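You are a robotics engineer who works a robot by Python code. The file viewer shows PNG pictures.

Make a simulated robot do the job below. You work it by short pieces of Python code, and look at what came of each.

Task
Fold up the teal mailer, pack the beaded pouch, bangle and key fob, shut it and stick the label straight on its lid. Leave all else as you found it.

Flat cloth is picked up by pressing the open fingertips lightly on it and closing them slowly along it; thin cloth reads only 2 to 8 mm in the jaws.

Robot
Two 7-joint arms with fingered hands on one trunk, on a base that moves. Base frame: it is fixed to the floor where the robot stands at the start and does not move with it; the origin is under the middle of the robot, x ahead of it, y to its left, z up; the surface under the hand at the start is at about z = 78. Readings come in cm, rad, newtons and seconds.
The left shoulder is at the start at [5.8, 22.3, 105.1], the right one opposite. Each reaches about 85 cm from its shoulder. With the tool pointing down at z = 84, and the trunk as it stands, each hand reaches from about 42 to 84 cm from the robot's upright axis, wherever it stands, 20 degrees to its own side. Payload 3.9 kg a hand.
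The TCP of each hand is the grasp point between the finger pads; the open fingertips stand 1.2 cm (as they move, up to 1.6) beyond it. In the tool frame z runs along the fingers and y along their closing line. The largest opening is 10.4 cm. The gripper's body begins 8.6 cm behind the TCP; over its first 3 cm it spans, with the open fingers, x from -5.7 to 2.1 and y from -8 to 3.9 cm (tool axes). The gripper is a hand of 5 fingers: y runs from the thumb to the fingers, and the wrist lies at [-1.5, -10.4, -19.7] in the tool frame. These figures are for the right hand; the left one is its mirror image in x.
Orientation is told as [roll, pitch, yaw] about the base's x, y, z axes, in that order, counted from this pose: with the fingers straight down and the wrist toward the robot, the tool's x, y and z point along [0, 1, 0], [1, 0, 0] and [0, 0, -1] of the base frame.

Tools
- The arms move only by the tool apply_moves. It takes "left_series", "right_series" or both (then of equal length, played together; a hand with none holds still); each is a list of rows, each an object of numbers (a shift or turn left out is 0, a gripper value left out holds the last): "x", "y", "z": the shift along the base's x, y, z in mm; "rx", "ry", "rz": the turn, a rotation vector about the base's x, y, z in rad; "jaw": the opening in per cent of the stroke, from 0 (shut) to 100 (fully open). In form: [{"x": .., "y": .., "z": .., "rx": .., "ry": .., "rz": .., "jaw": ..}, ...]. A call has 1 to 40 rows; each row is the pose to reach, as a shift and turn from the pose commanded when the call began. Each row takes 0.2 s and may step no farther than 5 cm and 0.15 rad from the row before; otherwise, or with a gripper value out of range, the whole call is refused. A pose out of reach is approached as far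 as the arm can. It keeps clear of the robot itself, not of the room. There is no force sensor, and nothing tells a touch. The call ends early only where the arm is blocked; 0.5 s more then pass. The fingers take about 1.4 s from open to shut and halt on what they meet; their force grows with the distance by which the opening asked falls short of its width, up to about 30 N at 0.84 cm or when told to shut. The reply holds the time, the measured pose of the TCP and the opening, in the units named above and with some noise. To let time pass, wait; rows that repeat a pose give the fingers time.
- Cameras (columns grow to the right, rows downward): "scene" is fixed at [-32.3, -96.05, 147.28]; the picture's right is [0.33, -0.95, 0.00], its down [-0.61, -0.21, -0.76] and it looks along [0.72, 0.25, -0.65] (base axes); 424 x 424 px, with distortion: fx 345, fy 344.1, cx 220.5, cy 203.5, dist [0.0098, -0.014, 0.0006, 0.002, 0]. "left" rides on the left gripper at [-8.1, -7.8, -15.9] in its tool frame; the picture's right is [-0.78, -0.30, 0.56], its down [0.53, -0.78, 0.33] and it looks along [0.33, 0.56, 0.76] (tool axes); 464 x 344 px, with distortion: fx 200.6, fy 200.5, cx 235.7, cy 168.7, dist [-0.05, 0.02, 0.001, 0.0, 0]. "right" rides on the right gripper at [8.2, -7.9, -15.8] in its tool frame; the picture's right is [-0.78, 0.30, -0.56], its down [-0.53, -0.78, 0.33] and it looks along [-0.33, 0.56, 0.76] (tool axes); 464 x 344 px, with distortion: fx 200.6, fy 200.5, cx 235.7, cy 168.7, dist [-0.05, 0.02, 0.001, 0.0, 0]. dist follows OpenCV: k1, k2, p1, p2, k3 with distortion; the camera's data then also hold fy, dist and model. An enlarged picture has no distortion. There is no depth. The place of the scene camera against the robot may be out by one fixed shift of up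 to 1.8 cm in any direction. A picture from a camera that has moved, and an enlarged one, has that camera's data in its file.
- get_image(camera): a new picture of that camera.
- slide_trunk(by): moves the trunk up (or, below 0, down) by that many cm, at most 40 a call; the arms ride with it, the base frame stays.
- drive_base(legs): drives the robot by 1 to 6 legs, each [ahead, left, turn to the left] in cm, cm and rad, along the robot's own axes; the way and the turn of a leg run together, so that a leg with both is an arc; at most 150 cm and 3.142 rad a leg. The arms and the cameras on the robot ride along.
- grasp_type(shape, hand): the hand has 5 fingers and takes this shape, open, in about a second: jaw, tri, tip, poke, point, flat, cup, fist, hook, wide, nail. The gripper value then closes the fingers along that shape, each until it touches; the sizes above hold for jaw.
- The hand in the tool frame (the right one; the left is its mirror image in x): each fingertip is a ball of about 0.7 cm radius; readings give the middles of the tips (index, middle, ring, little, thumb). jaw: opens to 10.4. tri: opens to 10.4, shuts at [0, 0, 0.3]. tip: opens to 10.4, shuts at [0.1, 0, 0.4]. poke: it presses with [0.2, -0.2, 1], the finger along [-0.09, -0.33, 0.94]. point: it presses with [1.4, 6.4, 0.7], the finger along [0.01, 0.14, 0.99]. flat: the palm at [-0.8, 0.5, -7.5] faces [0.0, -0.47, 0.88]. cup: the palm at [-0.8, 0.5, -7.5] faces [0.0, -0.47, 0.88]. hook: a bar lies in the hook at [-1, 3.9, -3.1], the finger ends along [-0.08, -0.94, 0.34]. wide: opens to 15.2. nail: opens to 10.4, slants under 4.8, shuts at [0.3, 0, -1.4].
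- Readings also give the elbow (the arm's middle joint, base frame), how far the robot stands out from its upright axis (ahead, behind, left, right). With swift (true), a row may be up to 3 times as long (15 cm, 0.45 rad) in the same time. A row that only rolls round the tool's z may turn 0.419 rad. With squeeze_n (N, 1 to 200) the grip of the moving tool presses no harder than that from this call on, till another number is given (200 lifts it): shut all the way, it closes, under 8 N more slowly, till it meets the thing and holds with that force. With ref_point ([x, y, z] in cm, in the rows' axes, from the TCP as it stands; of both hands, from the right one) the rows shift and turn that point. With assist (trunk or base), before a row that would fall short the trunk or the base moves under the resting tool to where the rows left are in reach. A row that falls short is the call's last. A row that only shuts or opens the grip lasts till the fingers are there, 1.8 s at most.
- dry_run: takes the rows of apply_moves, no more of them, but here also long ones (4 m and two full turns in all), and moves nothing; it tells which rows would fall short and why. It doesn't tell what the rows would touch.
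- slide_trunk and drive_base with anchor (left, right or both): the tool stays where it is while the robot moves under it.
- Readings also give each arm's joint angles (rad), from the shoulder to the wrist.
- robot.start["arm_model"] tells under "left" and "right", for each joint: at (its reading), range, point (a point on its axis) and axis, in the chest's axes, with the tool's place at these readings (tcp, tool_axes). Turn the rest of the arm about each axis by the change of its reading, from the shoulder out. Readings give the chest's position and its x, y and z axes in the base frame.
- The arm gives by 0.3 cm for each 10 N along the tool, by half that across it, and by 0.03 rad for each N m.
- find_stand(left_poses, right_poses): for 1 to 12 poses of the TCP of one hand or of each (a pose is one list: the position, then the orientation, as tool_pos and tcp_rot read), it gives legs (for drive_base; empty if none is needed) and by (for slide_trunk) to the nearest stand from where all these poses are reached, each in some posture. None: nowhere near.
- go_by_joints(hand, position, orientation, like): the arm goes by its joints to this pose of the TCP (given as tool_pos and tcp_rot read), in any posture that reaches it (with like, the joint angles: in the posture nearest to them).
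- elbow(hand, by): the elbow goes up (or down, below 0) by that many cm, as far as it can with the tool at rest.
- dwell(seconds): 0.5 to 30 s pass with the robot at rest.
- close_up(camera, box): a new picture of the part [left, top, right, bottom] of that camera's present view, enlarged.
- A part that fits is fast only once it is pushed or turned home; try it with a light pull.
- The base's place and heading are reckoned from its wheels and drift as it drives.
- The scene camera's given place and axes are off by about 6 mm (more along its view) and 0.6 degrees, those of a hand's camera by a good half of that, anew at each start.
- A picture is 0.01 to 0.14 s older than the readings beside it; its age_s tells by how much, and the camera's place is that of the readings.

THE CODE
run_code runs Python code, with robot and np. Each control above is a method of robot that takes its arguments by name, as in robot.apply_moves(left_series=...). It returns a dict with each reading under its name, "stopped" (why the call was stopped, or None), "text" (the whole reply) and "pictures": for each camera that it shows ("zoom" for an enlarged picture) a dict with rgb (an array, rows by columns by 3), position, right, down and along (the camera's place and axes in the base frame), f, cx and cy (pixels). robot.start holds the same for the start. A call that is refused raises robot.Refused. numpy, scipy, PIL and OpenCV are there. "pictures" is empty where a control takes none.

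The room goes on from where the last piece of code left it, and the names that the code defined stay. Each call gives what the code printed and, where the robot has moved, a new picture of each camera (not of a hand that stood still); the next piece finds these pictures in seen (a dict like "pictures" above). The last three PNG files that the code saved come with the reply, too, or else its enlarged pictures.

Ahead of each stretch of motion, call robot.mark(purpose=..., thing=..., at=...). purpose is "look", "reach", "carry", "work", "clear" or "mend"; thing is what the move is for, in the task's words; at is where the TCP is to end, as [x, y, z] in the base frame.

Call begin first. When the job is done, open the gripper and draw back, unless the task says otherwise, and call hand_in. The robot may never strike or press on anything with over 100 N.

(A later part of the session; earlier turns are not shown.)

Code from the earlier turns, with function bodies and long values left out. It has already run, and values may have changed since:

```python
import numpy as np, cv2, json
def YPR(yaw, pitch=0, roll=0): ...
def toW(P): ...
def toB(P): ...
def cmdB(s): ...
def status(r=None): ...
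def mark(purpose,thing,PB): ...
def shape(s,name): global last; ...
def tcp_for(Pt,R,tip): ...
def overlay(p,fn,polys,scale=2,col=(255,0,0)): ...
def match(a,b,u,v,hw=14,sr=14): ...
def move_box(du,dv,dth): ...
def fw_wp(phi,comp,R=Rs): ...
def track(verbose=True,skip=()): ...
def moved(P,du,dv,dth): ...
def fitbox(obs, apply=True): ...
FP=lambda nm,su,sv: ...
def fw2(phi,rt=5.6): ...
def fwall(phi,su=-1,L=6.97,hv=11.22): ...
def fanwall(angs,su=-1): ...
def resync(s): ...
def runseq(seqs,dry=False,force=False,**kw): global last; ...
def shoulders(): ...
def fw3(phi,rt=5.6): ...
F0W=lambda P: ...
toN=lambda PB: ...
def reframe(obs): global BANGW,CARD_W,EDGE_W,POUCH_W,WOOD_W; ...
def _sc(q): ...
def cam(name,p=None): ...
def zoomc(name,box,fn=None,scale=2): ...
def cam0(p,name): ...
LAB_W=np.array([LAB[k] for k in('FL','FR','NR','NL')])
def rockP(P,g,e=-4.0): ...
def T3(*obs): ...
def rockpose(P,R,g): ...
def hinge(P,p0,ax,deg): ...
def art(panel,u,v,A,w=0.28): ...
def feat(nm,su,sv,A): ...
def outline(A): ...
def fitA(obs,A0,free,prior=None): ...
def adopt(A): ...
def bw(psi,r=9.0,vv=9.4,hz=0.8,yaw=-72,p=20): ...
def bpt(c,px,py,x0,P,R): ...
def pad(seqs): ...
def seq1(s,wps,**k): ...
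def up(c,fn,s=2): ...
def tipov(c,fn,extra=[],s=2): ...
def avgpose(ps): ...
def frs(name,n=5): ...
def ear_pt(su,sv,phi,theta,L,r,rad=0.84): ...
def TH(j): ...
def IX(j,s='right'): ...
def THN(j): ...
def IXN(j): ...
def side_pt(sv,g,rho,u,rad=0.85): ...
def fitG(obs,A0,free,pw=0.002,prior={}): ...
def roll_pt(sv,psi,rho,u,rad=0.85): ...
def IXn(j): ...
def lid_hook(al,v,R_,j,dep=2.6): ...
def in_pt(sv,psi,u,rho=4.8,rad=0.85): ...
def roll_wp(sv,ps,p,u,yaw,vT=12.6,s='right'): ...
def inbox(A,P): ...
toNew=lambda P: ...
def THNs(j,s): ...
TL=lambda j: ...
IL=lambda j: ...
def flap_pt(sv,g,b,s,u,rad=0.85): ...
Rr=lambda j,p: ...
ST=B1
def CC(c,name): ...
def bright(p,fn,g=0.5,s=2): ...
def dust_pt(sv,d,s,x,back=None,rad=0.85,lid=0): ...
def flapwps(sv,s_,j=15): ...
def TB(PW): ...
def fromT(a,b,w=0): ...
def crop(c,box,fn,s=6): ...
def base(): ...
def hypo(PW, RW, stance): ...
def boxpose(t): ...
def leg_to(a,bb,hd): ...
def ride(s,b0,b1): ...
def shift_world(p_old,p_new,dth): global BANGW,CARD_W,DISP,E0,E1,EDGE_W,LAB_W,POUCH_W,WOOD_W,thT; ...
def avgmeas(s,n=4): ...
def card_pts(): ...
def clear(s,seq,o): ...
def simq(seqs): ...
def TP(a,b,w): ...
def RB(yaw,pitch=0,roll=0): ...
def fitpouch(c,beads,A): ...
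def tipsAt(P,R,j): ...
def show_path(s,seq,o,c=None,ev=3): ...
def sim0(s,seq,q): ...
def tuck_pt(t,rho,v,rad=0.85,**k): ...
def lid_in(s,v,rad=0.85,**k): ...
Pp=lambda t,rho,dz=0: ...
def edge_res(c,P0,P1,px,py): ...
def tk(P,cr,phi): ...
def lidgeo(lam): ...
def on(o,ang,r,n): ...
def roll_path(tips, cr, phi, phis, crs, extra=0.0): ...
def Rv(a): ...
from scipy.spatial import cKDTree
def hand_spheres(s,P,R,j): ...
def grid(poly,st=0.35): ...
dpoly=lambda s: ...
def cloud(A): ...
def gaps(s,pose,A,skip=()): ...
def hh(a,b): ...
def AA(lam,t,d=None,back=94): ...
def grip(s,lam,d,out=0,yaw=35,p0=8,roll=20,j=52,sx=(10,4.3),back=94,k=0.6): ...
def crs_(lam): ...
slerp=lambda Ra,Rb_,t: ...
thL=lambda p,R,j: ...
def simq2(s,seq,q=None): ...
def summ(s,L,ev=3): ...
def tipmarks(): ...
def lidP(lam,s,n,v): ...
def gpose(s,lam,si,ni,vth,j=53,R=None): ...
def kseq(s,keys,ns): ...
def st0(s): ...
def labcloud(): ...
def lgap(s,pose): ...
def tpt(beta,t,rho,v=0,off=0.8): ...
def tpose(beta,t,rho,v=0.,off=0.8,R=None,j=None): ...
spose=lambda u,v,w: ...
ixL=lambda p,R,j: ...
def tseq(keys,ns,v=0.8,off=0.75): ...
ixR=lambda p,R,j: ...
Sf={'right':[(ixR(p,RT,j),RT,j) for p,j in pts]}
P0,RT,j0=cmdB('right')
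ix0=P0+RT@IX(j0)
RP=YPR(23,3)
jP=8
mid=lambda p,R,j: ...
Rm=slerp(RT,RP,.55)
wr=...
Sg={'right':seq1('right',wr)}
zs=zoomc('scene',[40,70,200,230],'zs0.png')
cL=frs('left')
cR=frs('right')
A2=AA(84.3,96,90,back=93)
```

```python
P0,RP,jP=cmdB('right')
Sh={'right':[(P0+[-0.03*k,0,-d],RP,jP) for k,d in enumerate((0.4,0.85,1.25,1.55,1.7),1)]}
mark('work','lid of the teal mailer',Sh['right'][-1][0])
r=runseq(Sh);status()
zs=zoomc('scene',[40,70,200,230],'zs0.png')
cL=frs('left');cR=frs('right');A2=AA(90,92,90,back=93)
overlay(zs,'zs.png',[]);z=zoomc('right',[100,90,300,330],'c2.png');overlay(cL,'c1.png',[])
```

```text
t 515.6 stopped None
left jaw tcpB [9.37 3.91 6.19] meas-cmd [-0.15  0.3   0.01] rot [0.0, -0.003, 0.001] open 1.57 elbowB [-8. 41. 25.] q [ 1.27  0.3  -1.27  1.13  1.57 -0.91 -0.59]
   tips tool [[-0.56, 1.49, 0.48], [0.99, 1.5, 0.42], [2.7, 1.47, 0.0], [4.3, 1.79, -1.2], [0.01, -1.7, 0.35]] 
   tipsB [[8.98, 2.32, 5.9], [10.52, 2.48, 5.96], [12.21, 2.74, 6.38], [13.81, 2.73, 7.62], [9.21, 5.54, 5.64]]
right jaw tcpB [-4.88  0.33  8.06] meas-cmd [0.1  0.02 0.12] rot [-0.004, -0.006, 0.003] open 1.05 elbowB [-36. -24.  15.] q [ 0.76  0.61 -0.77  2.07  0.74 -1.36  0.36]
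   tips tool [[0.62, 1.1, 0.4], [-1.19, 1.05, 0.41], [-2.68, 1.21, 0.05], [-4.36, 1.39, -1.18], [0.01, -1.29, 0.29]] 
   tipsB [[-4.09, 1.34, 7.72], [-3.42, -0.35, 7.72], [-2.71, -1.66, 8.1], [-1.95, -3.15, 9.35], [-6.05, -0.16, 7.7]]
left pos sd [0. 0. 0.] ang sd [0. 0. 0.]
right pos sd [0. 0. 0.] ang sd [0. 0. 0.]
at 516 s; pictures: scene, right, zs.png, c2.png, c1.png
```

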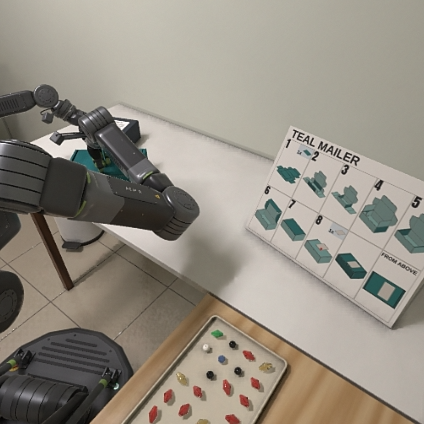

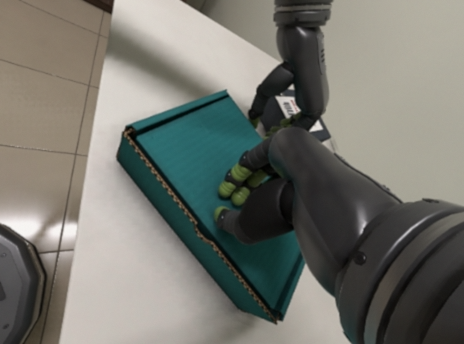

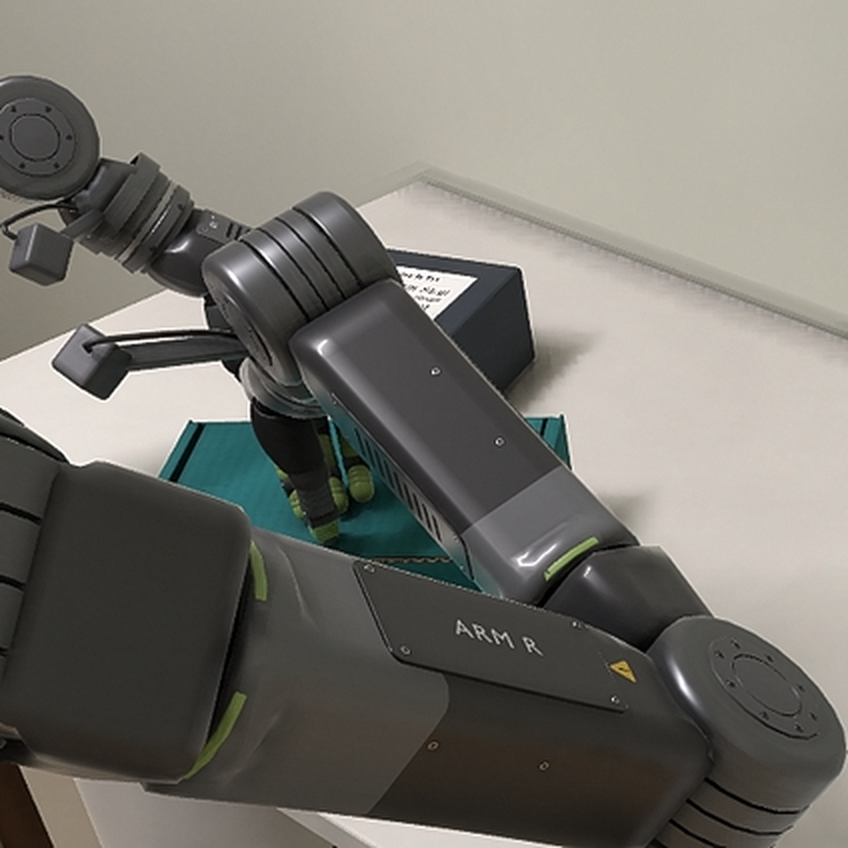

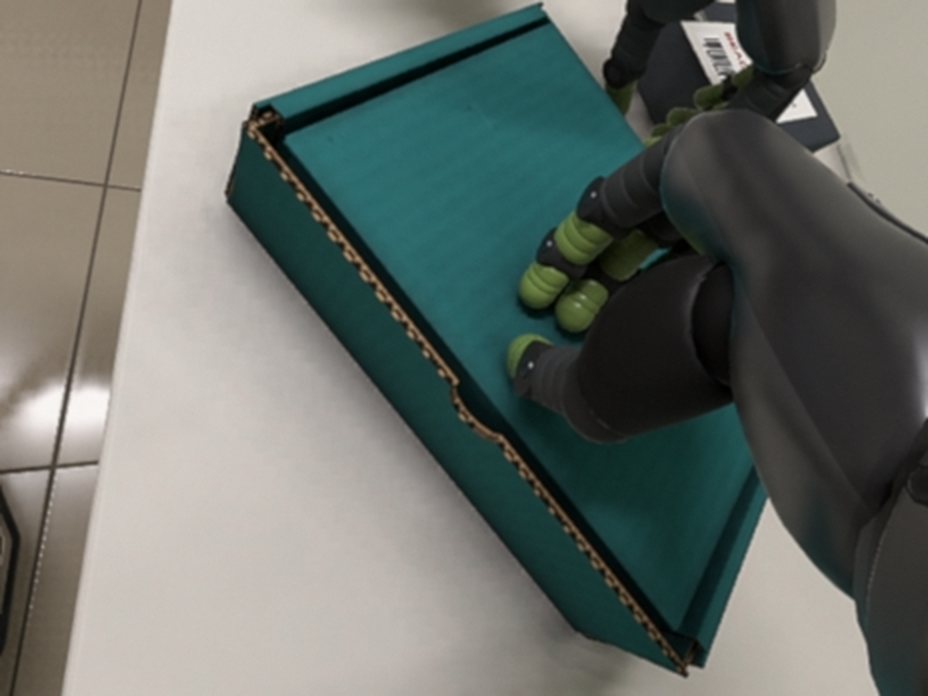

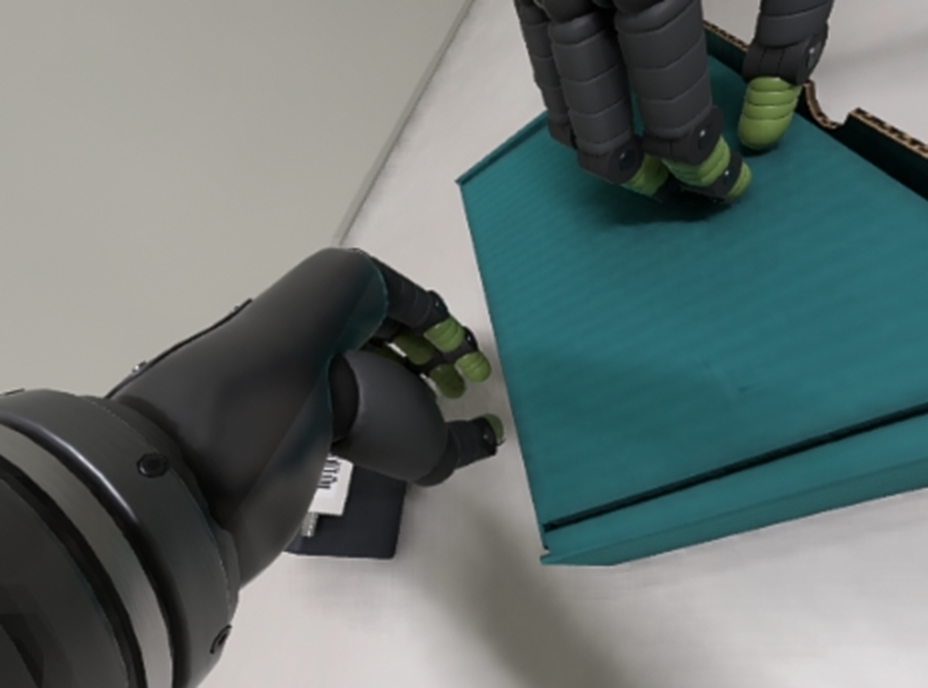

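```python
ST.update(lid=87.5,back=93,tuck=90,dL=90,dR=90)
def labframe(LB):
    near=(LB[2]+LB[3])/2;far=(LB[0]+LB[1])/2;ax=far-near;return near,np.degrees(np.arctan2(ax[1],ax[0])),np.linalg.norm(ax)
LB=toB(np.array(LAB_W));near,lyaw,Ll=labframe(LB);print(LB.round(1).tolist(),near,lyaw,Ll,shoulders(),TB(toW(np.zeros(3))))
ax=np.array([np.cos(np.radians(lyaw)),np.sin(np.radians(lyaw)),0])
RK=YPR(lyaw,46)
pPre=(near-7.0*ax+[0,0,6.5],RK,30)
pDown=(near-0.3*ax+[0,0,0.15],RK,27);pIn=(near+1.5*ax+[0,0,0.3],RK,27)
pLay=(np.array([-3.9,-3.3,9.5]),YPR(0,62),0)
RPk=YPR(-66,12);pPark=(np.array([8.5,21,19.5]),RPk,15)
pPress=(np.array([4.2,-3.0,8.2]),RPk,8)
for n,p in(('pre',pPre),('down',pDown),('in',pIn),('lay',pLay)): print(n,gaps('right',p,ST),lgap('right',p),hh(pPark,p))
print('press vs lay',hh(pPress,pLay),lgap('left',pPress))
PR0,RR0,jR0=cmdB('right');PL0,RL0,jL0=cmdB('left')
wl=[(PL0+[0,0.3,4.5],RL0,jL0,2.0),(PL0+[-0.3,7,10],slerp(RL0,RPk,.5),jL0,3.4),(*pPark,3.0)]
wr=[(PR0+[0,0,2.8],RR0,jR0,1.2),(np.array([-2,1.0,13.5]),slerp(RR0,RK,.45),20,2),(*pPre,2.6)]
sr=seq1('right',wr);sl=seq1('left',wl)
Si=pad({'left':sl,'right':sr});print(len(sl),len(sr))
for a,b in zip(Si['left'],Si['right']): print(a[0].round(1),b[0].round(1),hh(a,b),lgap('left',a)[0],gaps('right',b,ST))
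summ('left',simq2('left',sl+[pPress]),4)
up_=(pIn[0]+[-1,0,7],RK,0)
lin=lambda a,b,n:[(a[0]+(b[0]-a[0])*t,slerp(a[1],b[1],t),b[2]) for t in np.linspace(0,1,n+1)[1:]]
hov=(np.array([-1.5,-3.3,15.5]),YPR(0,52),0)
full=sr+lin(pPre,pDown,4)+[pIn]+lin(pIn,up_,3)+lin(up_,hov,8)+lin(hov,pLay,4)
summ('right',simq2('right',full),3)
```

```text
[[28.4, 3.3, 7.7], [26.0, -3.9, 7.7], [15.4, -0.2, 7.4], [17.7, 6.9, 7.6]] [16.57  3.35  7.48] -18.780322955806174 11.248478486096916 {'left': array([-39.28,  41.11,  35.66]), 'right': array([-49.57,  -2.3 ,  35.74])} [-17.05  15.47]
pre {} [(8.7, 'I0'), (11.0, 'I0')] (8.7, 'I3', 'P0')
down {} [(0.7, 'I0'), (1.8, 'I0')] (6.4, 'I0', 'cam1')
in {} [(0.8, 'T0'), (1.0, 'M0')] (5.2, 'I0', 'cam1')
lay {'lid': (0.4, 'T2'), 'tuck': (0.4, 'T2'), 'front': (0.6, 'T3')} [(18.3, 'I0'), (20.6, 'I0')] (24.9, 'I1', 'I2')
press vs lay (4.7, 'T3', 'I0') [(6.8, 'L0'), (9.1, 'L1')]
10 13
[9.5 3.6 7.1] [-5.   0.3  8.6] (8.3, 'I5', 'L4') (1.9, 'L0') {'lid': (0.3, 'M0'), 'tuck': (0.8, 'T0'), 'front': (1.3, 'T0')}
[9.5 3.7 9. ] [-5.   0.3  9.8] (8.2, 'I4', 'L4') (3.1, 'L0') {'lid': (1.5, 'M0')}
[ 9.5  3.9 10.9] [-5.   0.3 10.7] (8.1, 'I4', 'L4') (4.5, 'R0') {}
[ 9.4  5.7 13.1] [-4.7  0.4 11.6] (9.2, 'I3', 'R4') (6.6, 'R0') {}
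[ 9.3  8.8 15.2] [-4.1  0.5 12.4] (9.8, 'I2', 'I4') (8.9, 'R0') {}
[ 9.2 11.6 16.7] [-3.2  0.7 13.1] (10.5, 'I2', 'I4') (10.8, 'R0') {}
[ 9.  14.2 17.8] [-2.2  0.9 13.5] (11.6, 'I2', 'I4') (13.0, 'R0') {}
[ 8.8 16.9 18.7] [-1.   1.3 13.6] (12.9, 'I2', 'I4') (15.3, 'M0') {}
[ 8.6 19.6 19.4] [ 0.8  1.9 13.8] (14.2, 'I2', 'I4') (17.5, 'M0') {}
[ 8.5 21.  19.5] [ 3.   2.8 13.9] (14.1, 'I2', 'I4') (18.5, 'M0') {}
[ 8.5 21.  19.5] [ 5.5  3.8 13.9] (12.3, 'I3', 'P0') (18.5, 'M0') {}
[ 8.5 21.  19.5] [ 8.4  5.  14. ] (9.9, 'I3', 'P0') (18.5, 'M0') {}
[ 8.5 21.  19.5] [ 9.9  5.6 14. ] (8.7, 'I3', 'P0') (18.5, 'M0') {}
left max dq [0.08 0.63 0.22 0.32 0.53 0.16 0.43] q2max 0.87 err 0.0
   0 [ 1.3  0.3 -1.3  1.1  1.6 -0.9 -0.6] elbow T [ 10. -17.] 25
   4 [ 1.4  0.5 -1.2  1.4  1.5 -1.  -0.3] elbow T [ 15. -21.] 29
   8 [ 1.4  0.8 -1.2  1.7  1.5 -0.9 -0.1] elbow T [ 21. -30.] 30
   10 [ 1.3  0.2 -1.4  1.4  1.  -0.8  0.3] elbow T [  9. -16.] 25
right max dq [0.09 0.09 0.04 0.15 0.21 0.07 0.15] q2max 0.75 err 0.0
   0 [ 0.8  0.6 -0.8  2.1  0.8 -1.4  0.4] elbow T [-58.   3.] 16
   3 [ 0.8  0.6 -0.7  2.2  0.7 -1.4  0.5] elbow T [-58.   3.] 16
   6 [ 0.7  0.5 -0.8  2.2  0.2 -1.4  0.7] elbow T [-56.   1.] 13
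   9 [ 0.7  0.4 -0.9  2.1 -0.3 -1.3  0.9] elbow T [-51.  -1.] 10
   12 [ 0.7  0.1 -0.9  1.7 -0.7 -1.3  1.1] elbow T [-44.  -2.] 10
   15 [ 0.7  0.1 -0.9  1.5 -0.7 -1.1  1.3] elbow T [-43.  -2.] 11
   18 [ 0.8  0.1 -0.9  1.4 -0.7 -1.   1.3] elbow T [-41.  -1.] 12
   21 [ 0.8  0.2 -0.9  1.6 -0.6 -1.1  1.1] elbow T [-44.   0.] 12
   24 [ 0.6  0.4 -0.9  1.9 -0.5 -1.   1.1] elbow T [-53.  -1.] 11
   27 [ 0.5  0.7 -0.8  2.2 -0.5 -0.9  1.2] elbow T [-62.  -2.] 12
   30 [ 0.3  0.7 -0.8  2.2 -0.8 -0.7  1.4] elbow T [-66.  -7.] 11
   32 [ 0.1  0.6 -0.7  2.1 -1.2 -0.6  1.7] elbow T [-66. -12.] 9
at 516 s; pictures: none, as the robot has not moved
```

```python
mark('reach','label',pPre[0])
r=runseq(Si);status()
zs=zoomc('scene',[40,70,200,230],'zs.png')
cL=frs('left');cR=frs('right')
LBp=[list(LB)+[LB[0]]]
overlay(cL,'c1.png',LBp+outline(ST)[:4]);overlay(cR,'c2.png',LBp)
```

```text
t 519.3 stopped None
left jaw tcpB [ 8.51 21.19 19.65] meas-cmd [0.01 0.19 0.15] rot [0.007, -0.001, -0.005] open 1.57 elbowB [-13.  59.  31.] q [ 1.38  0.88 -1.17  1.75  1.54 -0.95 -0.13]
   tips tool [[-0.56, 1.49, 0.48], [0.99, 1.5, 0.42], [2.7, 1.47, 0.0], [4.3, 1.79, -1.2], [0.01, -1.7, 0.35]] 
   tipsB [[8.63, 19.54, 19.48], [10.05, 20.17, 19.55], [11.56, 20.96, 19.96], [13.05, 21.54, 21.21], [7.88, 22.65, 18.97]]
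right jaw tcpB [ 9.79  5.83 13.56] meas-cmd [-0.15  0.22 -0.41] rot [-0.009, -0.0, 0.002] open 3.14 elbowB [-30. -10.   9.] q [ 0.7   0.13 -0.97  1.74 -0.68 -1.28  1.11]
   tips tool [[0.61, 2.14, 0.38], [-1.1, 2.2, 0.4], [-2.71, 2.28, -0.01], [-4.24, 2.56, -1.23], [0.0, -2.29, 0.26]] 
   tipsB [[11.65, 5.85, 14.84], [11.16, 4.21, 14.88], [10.41, 2.77, 15.24], [9.27, 1.55, 16.3], [8.46, 6.26, 11.73]]
left pos sd [0. 0. 0.] ang sd [0. 0. 0.]
right pos sd [0. 0. 0.] ang sd [0. 0. 0.]
at 519 s; pictures: scene, right, left, zs.png, c1.png, c2.png
```

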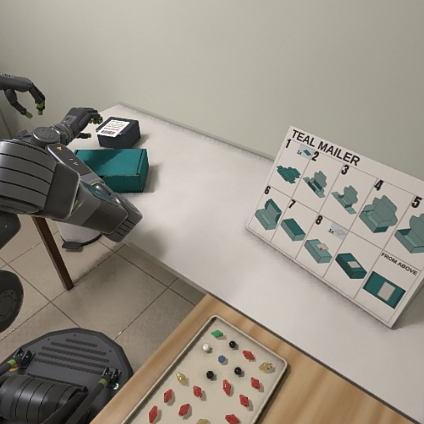

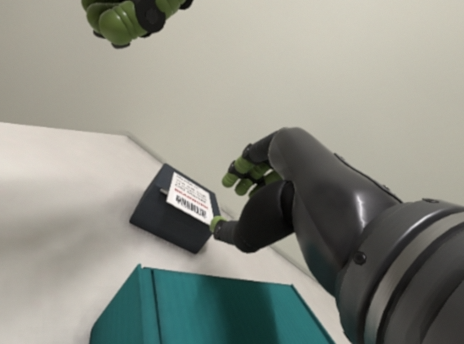

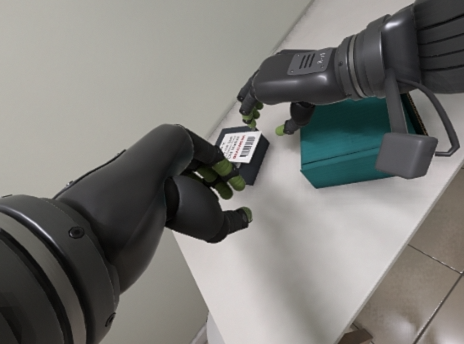

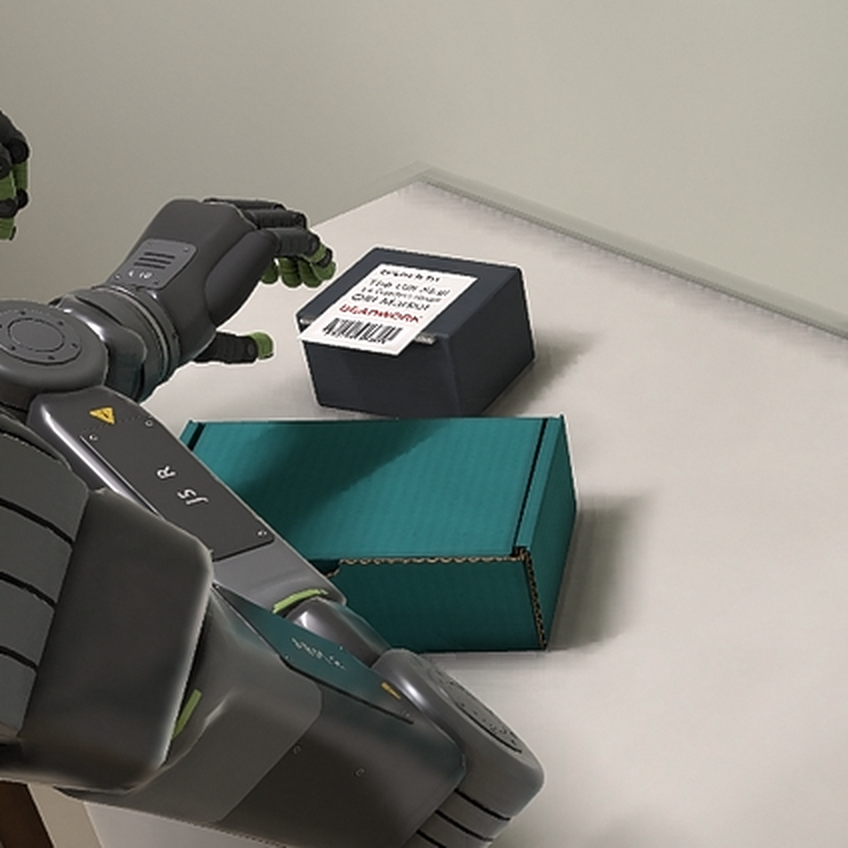

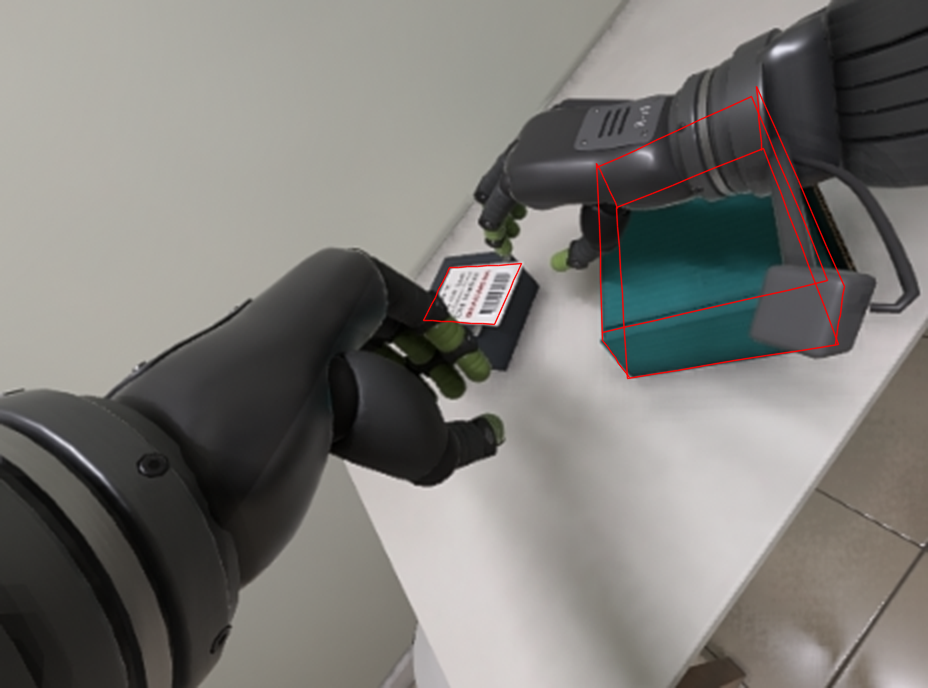

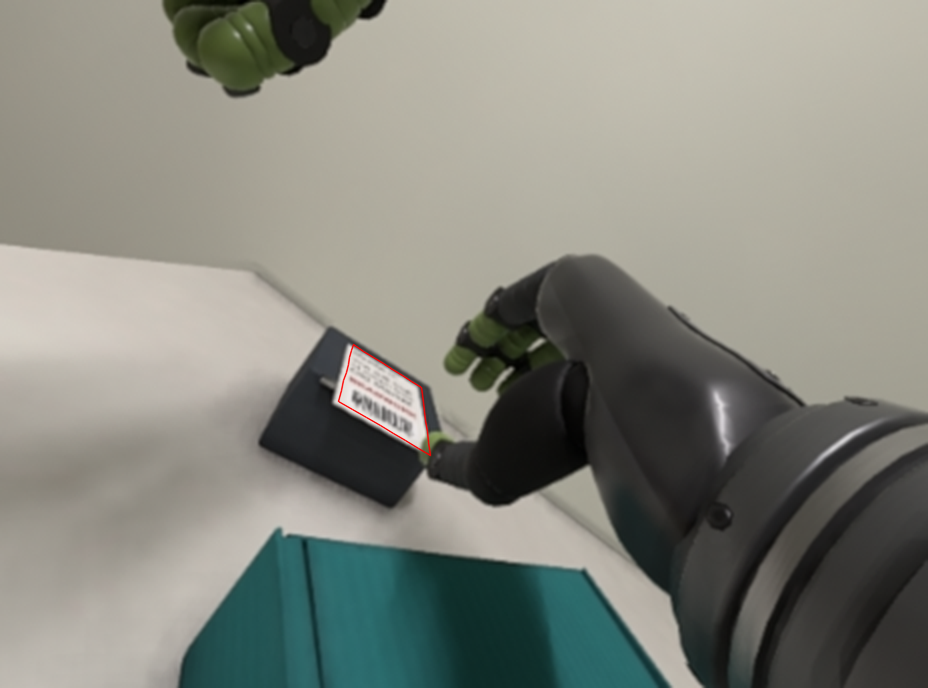

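```python
zR=zoomc('right',[150,160,230,235],'c2.png');zL=zoomc('left',[205,115,285,180],'c1.png');zl=zoomc('scene',[88,108,148,148],'zs.png')
```

```text
at 519 s; pictures: c2.png, c1.png, zs.png
```

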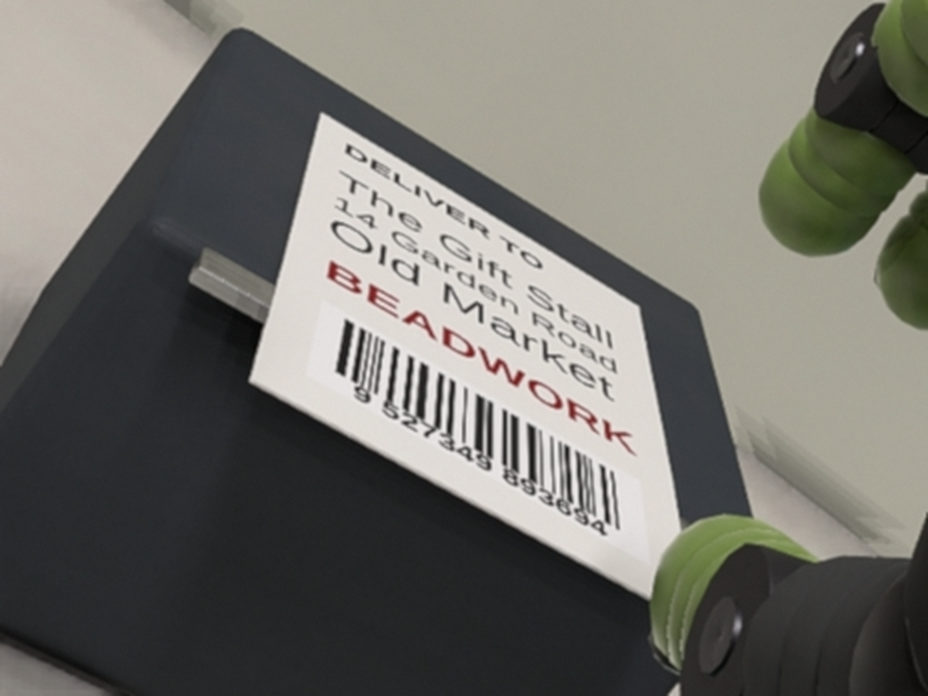

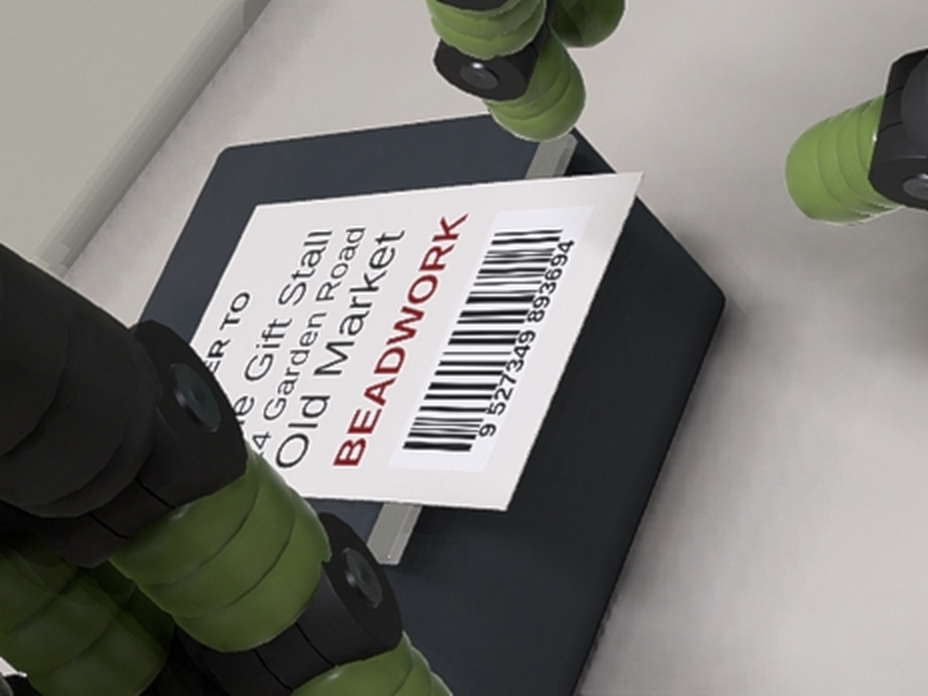

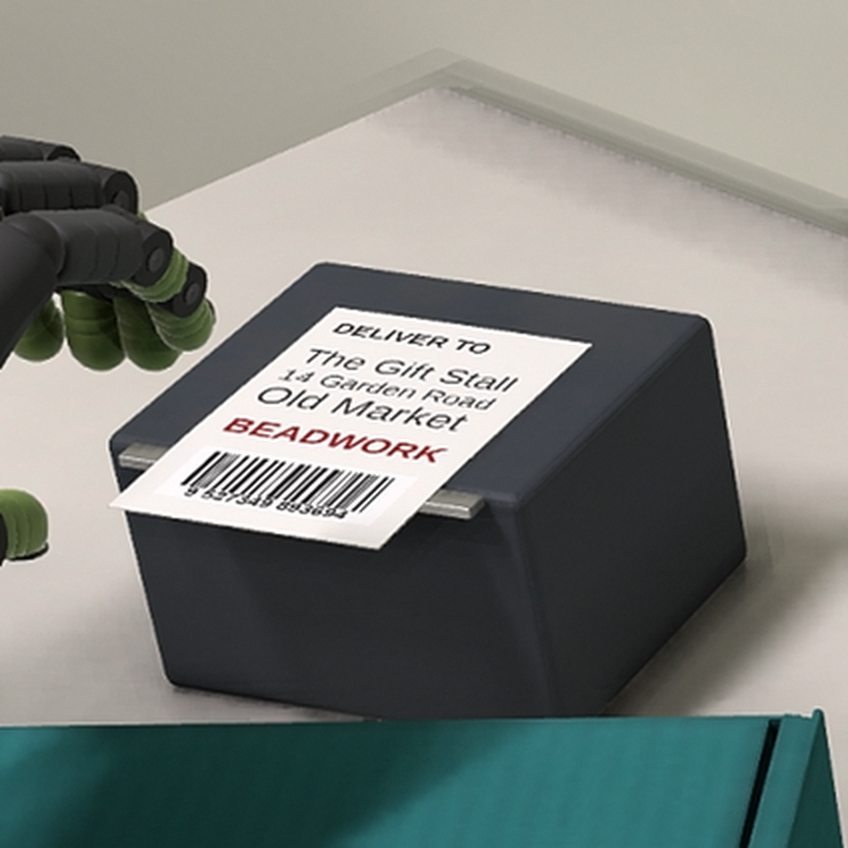

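```python
print('NL',T3((zR,249,381),(zL,506,510),(zl,108,506)),T3((zR,249,381),(zL,506,510)))
print('NR',T3((zL,643,172),(zl,381,549)))
print('FR',T3((zR,639,306),(zL,256,207),(zl,593,344)),T3((zR,639,306),(zL,256,207)))
print('FL',T3((zR,321,113),(zl,335,307)))
print('bar L front',T3((zR,191,279),(zL,398,563),(zl,119,463)),'bar R',T3((zL,577,140),(zl,471,515)))
print(LB.round(2).tolist())
def fore(s,L):
    pts=np.array([(u,v,7.3) for u in np.arange(-8,7.6,.5) for v in np.arange(-11.7,11.8,.5)]);T=cKDTree(pts);o=[]
    for q,p,e in L:
        seg=np.linspace(p[3],p[5],30);d=T.query(seg)[0];tb=np.array([TB(toW(x))[1] for x in seg]);dt=np.where(tb>0,seg[:,2],np.hypot(seg[:,2].clip(0),tb))
        o.append((round(float(d.min()),1),round(float(dt.min()),1)))
    return o
for pt in (46,43):
    RK=YPR(lyaw,pt);pDown=(near-0.3*ax+[0,0,0.35],RK,27);pIn=(near+1.5*ax+[0,0,0.5],RK,27)
    L=simq2('right',lin(cmdB('right'),pDown,4)+[pIn]);print(pt,fore('right',L),L[-1][1][[3,5]].round(1))
```

```text
NL (array([17.55,  7.03,  7.39]), [0.14, 0.21, 0.2]) (array([16.98,  7.46,  7.74]), [0.04, 0.04])
NR (array([15.08, -0.25,  7.43]), [0.14, 0.14])
FR (array([26.01, -3.76,  7.47]), [0.14, 0.18, 0.11]) (array([25.34, -3.15,  7.82]), [0.06, 0.06])
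FL (array([28.76,  3.45,  7.39]), [0.01, 0.01])
bar L front (array([20.17,  7.39,  7.2 ]), [0.15, 0.22, 0.2]) bar R (array([16.96, -2.09,  7.27]), [0.17, 0.17])
[[28.43, 3.33, 7.7], [26.0, -3.86, 7.68], [15.42, -0.21, 7.35], [17.72, 6.92, 7.6]]
46 [(11.0, 10.4), (9.3, 10.6), (7.7, 10.9), (6.2, 11.2), (6.4, 11.9)] [[-27.7  -8.7  11.9]
 [ -2.8   8.3  14.2]]
43 [(11.2, 10.5), (9.7, 10.7), (8.4, 11.0), (7.1, 11.4), (7.2, 12.2)] [[-27.4  -8.7  12.2]
 [ -2.5   8.2  15.3]]
at 519 s; pictures: none, as the robot has not moved
```

```python
LB=np.array([[28.6,3.45,7.42],[26.0,-3.75,7.42],[15.15,-0.2,7.42],[17.55,7.03,7.42]]);LAB_W=toW(LB)
near,lyaw,Ll=labframe(LB);ax=np.array([np.cos(np.radians(lyaw)),np.sin(np.radians(lyaw)),0]);print(near,lyaw,Ll)
mark('reach','label',near+1.4*ax)
shape('right','tri');status()
print(cmdB('right')[2])
```

```text
[16.35  3.42  7.42] -18.033735450190086 11.515716434508102
t 520.2 stopped None
left jaw tcpB [ 8.51 21.18 19.65] meas-cmd [0.01 0.18 0.15] rot [0.007, -0.001, -0.005] open 1.57 elbowB [-13.  59.  31.] q [ 1.38  0.88 -1.17  1.75  1.54 -0.95 -0.13]
   tips tool [[-0.56, 1.49, 0.48], [0.99, 1.5, 0.42], [2.7, 1.47, 0.0], [4.3, 1.79, -1.2], [0.01, -1.7, 0.35]] 
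   tipsB [[8.62, 19.53, 19.48], [10.04, 20.16, 19.55], [11.56, 20.95, 19.96], [13.05, 21.53, 21.21], [7.88, 22.64, 18.97]]
right tri tcpB [ 9.78  5.81 13.54] meas-cmd [-0.16  0.2  -0.43] rot [-0.009, -0.0, 0.002] open 9.77 elbowB [-30. -10.   9.] q [ 0.7   0.13 -0.97  1.74 -0.68 -1.28  1.11]
   tips tool [[0.85, 5.52, 0.44], [-0.87, 5.79, 0.41], [-2.58, -0.67, -5.35], [-3.5, -0.89, -5.55], [0.0, -5.77, 0.17]] 
   tipsB [[13.98, 5.32, 17.22], [13.59, 3.63, 17.45], [4.87, 4.77, 16.79], [4.29, 4.0, 16.77], [6.1, 7.01, 9.26]]
100.0
at 521 s; pictures: scene, right
```

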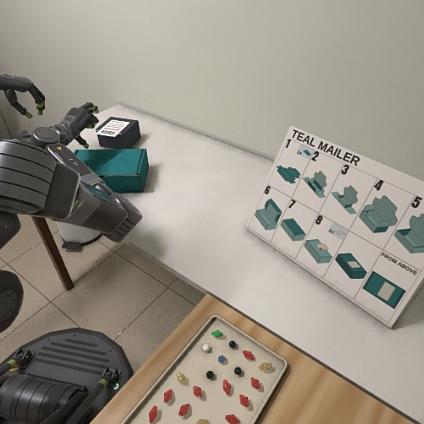

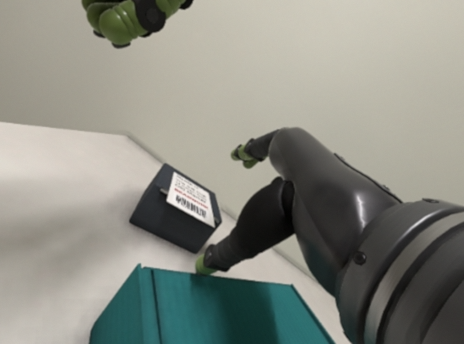

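```python
RK=YPR(lyaw,47.5);side=np.array([-ax[1],ax[0],0]);off=np.array([0.12,-0.15,0.35])
base_=near+off+[0,0,0.3]
wr=[(base_-3.2*ax+[0,0,4.3],RK,56,1.3),(base_-0.8*ax+[0,0,1.4],RK,30,1.8),(base_-0.4*ax,RK,28,0.9),(base_+1.3*ax,RK,28,0.7)]
Sj={'right':seq1('right',wr)}
for p in Sj['right']: print(p[0].round(1),round(p[2]),gaps('right',(p[0]-off,p[1],p[2]),ST),lgap('right',(p[0]-off,p[1],p[2])))
print(fore('right',simq2('right',Sj['right'])))
r=runseq(Sj);status()
zR=zoomc('right',[170,110,310,270],'c2.png');zL=zoomc('left',[205,115,285,180],'c1.png');zl=zoomc('scene',[78,100,148,170],'zs.png')
```

```text
[10.5  5.4 13.9] 94 {'lid': (1.2, 'T0'), 'back': (1.4, 'T0')} [(9.5, 'I0'), (10.9, 'I0')]
[11.5  5.  13.6] 81 {} [(8.0, 'T0'), (9.9, 'M0')]
[12.5  4.6 13. ] 68 {} [(6.5, 'T0'), (8.6, 'M0')]
[13.5  4.2 12.3] 55 {} [(4.9, 'T0'), (7.3, 'M0')]
[14.7  3.8 11. ] 43 {} [(3.1, 'T0'), (5.4, 'M0')]
[15.6  3.5  9.6] 32 {} [(1.6, 'T0'), (3.6, 'M0')]
[15.9  3.4  8.6] 29 {'lid': (1.3, 'T4'), 'back': (1.4, 'T4')} [(1.5, 'I0'), (2.6, 'M0')]
[16.1  3.4  8.1] 28 {'lid': (1.3, 'T4'), 'back': (1.3, 'T4')} [(0.9, 'I0'), (2.1, 'M0')]
[16.6  3.2  8.1] 28 {} [(0.9, 'I0'), (1.7, 'M0')]
[17.3  3.   8.1] 28 {} [(0.9, 'T0'), (1.3, 'M0')]
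[17.7  2.9  8.1] 28 {} [(0.8, 'T0'), (1.1, 'M0')]
[(12.5, 10.4), (11.7, 10.6), (10.9, 10.8), (9.9, 10.9), (8.7, 11.1), (7.4, 11.1), (6.5, 11.0), (6.0, 11.0), (6.0, 11.2), (6.0, 11.5), (6.0, 11.7)]
t 525.6 stopped None
left jaw tcpB [ 8.51 21.18 19.64] meas-cmd [0.01 0.18 0.14] rot [0.007, -0.001, -0.005] open 1.57 elbowB [-12.  59.  31.] q [ 1.4   0.89 -1.19  1.75  1.55 -0.94 -0.13]
   tips tool [[-0.56, 1.49, 0.48], [0.99, 1.5, 0.42], [2.7, 1.47, 0.0], [4.3, 1.79, -1.2], [0.01, -1.7, 0.35]] 
   tipsB [[8.62, 19.53, 19.47], [10.04, 20.16, 19.54], [11.56, 20.95, 19.95], [13.05, 21.53, 21.2], [7.88, 22.64, 18.96]]
right tri tcpB [17.6   3.    7.67] meas-cmd [-0.1   0.14 -0.4 ] rot [-0.005, 0.001, -0.006] open 2.87 elbowB [-28.  -9.  11.] q [ 0.77  0.09 -0.95  1.32 -0.76 -0.99  1.35]
   tips tool [[0.91, 2.07, 0.36], [-0.96, 2.19, 0.38], [-2.48, -0.71, -5.5], [-3.7, -0.77, -6.21], [0.03, -2.18, 0.32]] 
   tipsB [[19.47, 3.34, 8.95], [18.97, 1.54, 9.04], [12.52, 2.09, 10.87], [11.6, 1.11, 11.31], [16.44, 3.41, 5.85]]
at 526 s; pictures: scene, right, c2.png, c1.png, zs.png
```

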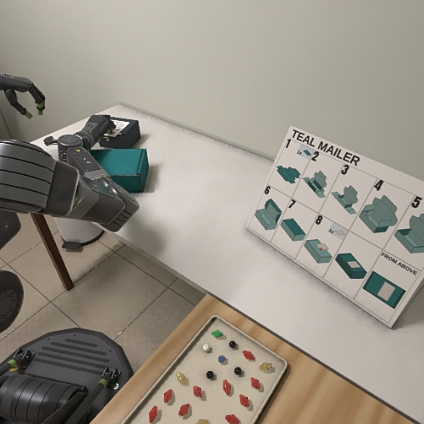

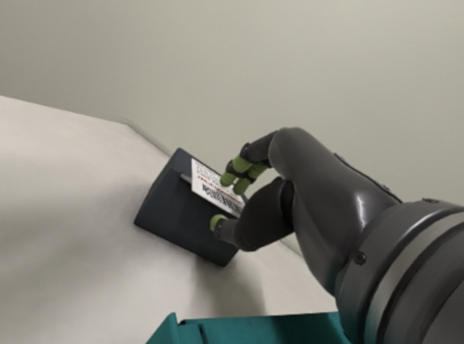

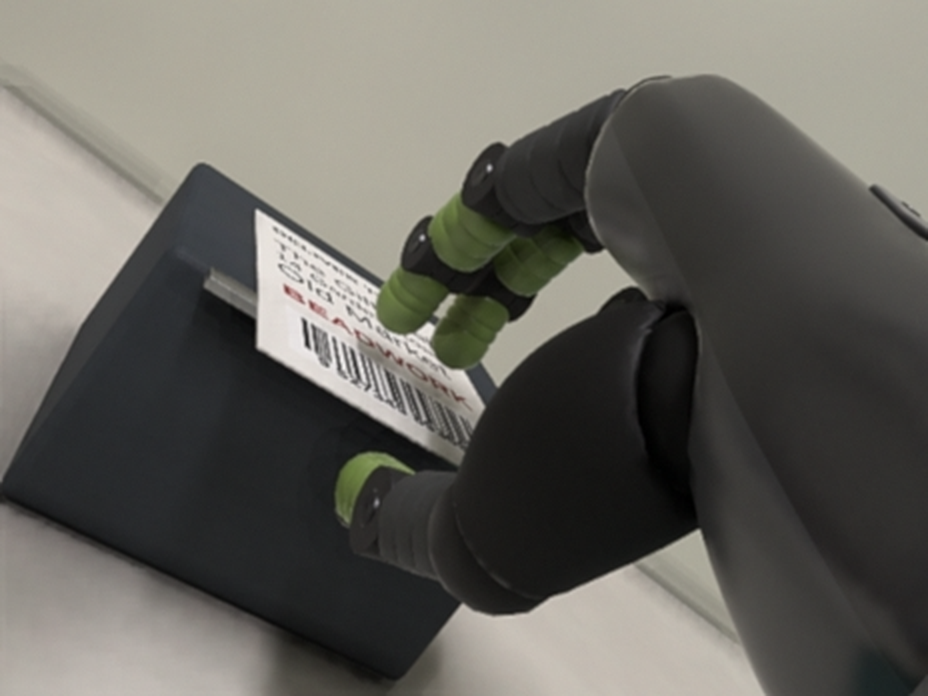

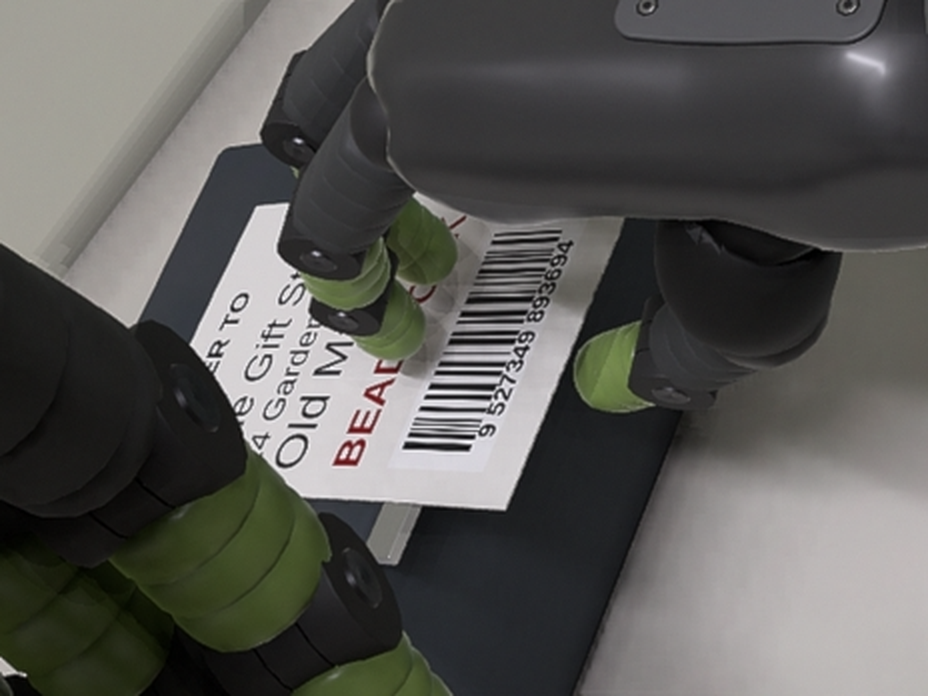

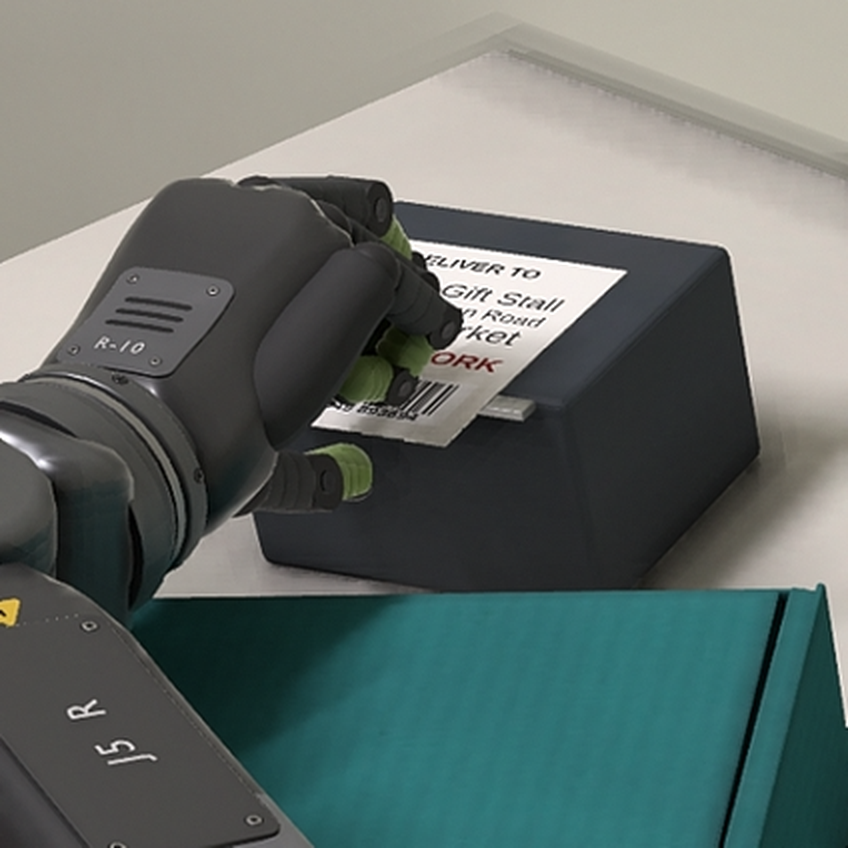

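```python
P0,RK,_=cmdB('right')
Sk={'right':[(P0+0.15*ax+[0,0,0.05],RK,20),(P0+0.25*ax+[0,0,0.1],RK,12),(P0+0.25*ax+[0,0,0.1],RK,0)]}
mark('reach','label',Sk['right'][-1][0])
r=runseq(Sk,squeeze_n=10);status()
zR=zoomc('right',[170,110,310,270],'c2.png');zL=zoomc('left',[205,115,285,180],'c1.png');zl=zoomc('scene',[78,100,148,170],'zs.png')
```

```text
t 527.6 stopped None
left jaw tcpB [ 8.49 21.18 19.65] meas-cmd [-0.01  0.18  0.15] rot [0.007, -0.001, -0.005] open 1.57 elbowB [-12.  59.  31.] q [ 1.4   0.89 -1.19  1.75  1.55 -0.94 -0.13]
   tips tool [[-0.56, 1.49, 0.48], [0.99, 1.5, 0.42], [2.7, 1.47, 0.0], [4.3, 1.79, -1.2], [0.01, -1.7, 0.35]] 
   tipsB [[8.6, 19.53, 19.48], [10.02, 20.15, 19.55], [11.54, 20.95, 19.96], [13.03, 21.52, 21.21], [7.86, 22.64, 18.97]]
right tri tcpB [17.88  2.73  8.24] meas-cmd [-0.07 -0.05  0.07] rot [-0.006, -0.003, -0.006] open 0.26 elbowB [-28.  -9.  12.] q [ 0.78  0.09 -0.95  1.32 -0.76 -0.99  1.35]
   tips tool [[0.85, 0.63, 0.47], [-0.76, 0.76, 0.45], [-2.54, -0.72, -6.03], [-3.58, -0.84, -6.59], [0.01, -0.65, 0.21]] 
   tipsB [[18.88, 3.3, 8.39], [18.44, 1.75, 8.51], [12.38, 1.9, 11.77], [11.59, 1.07, 12.07], [17.61, 2.83, 7.62]]
at 528 s; pictures: scene, right, c2.png, c1.png, zs.png
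```

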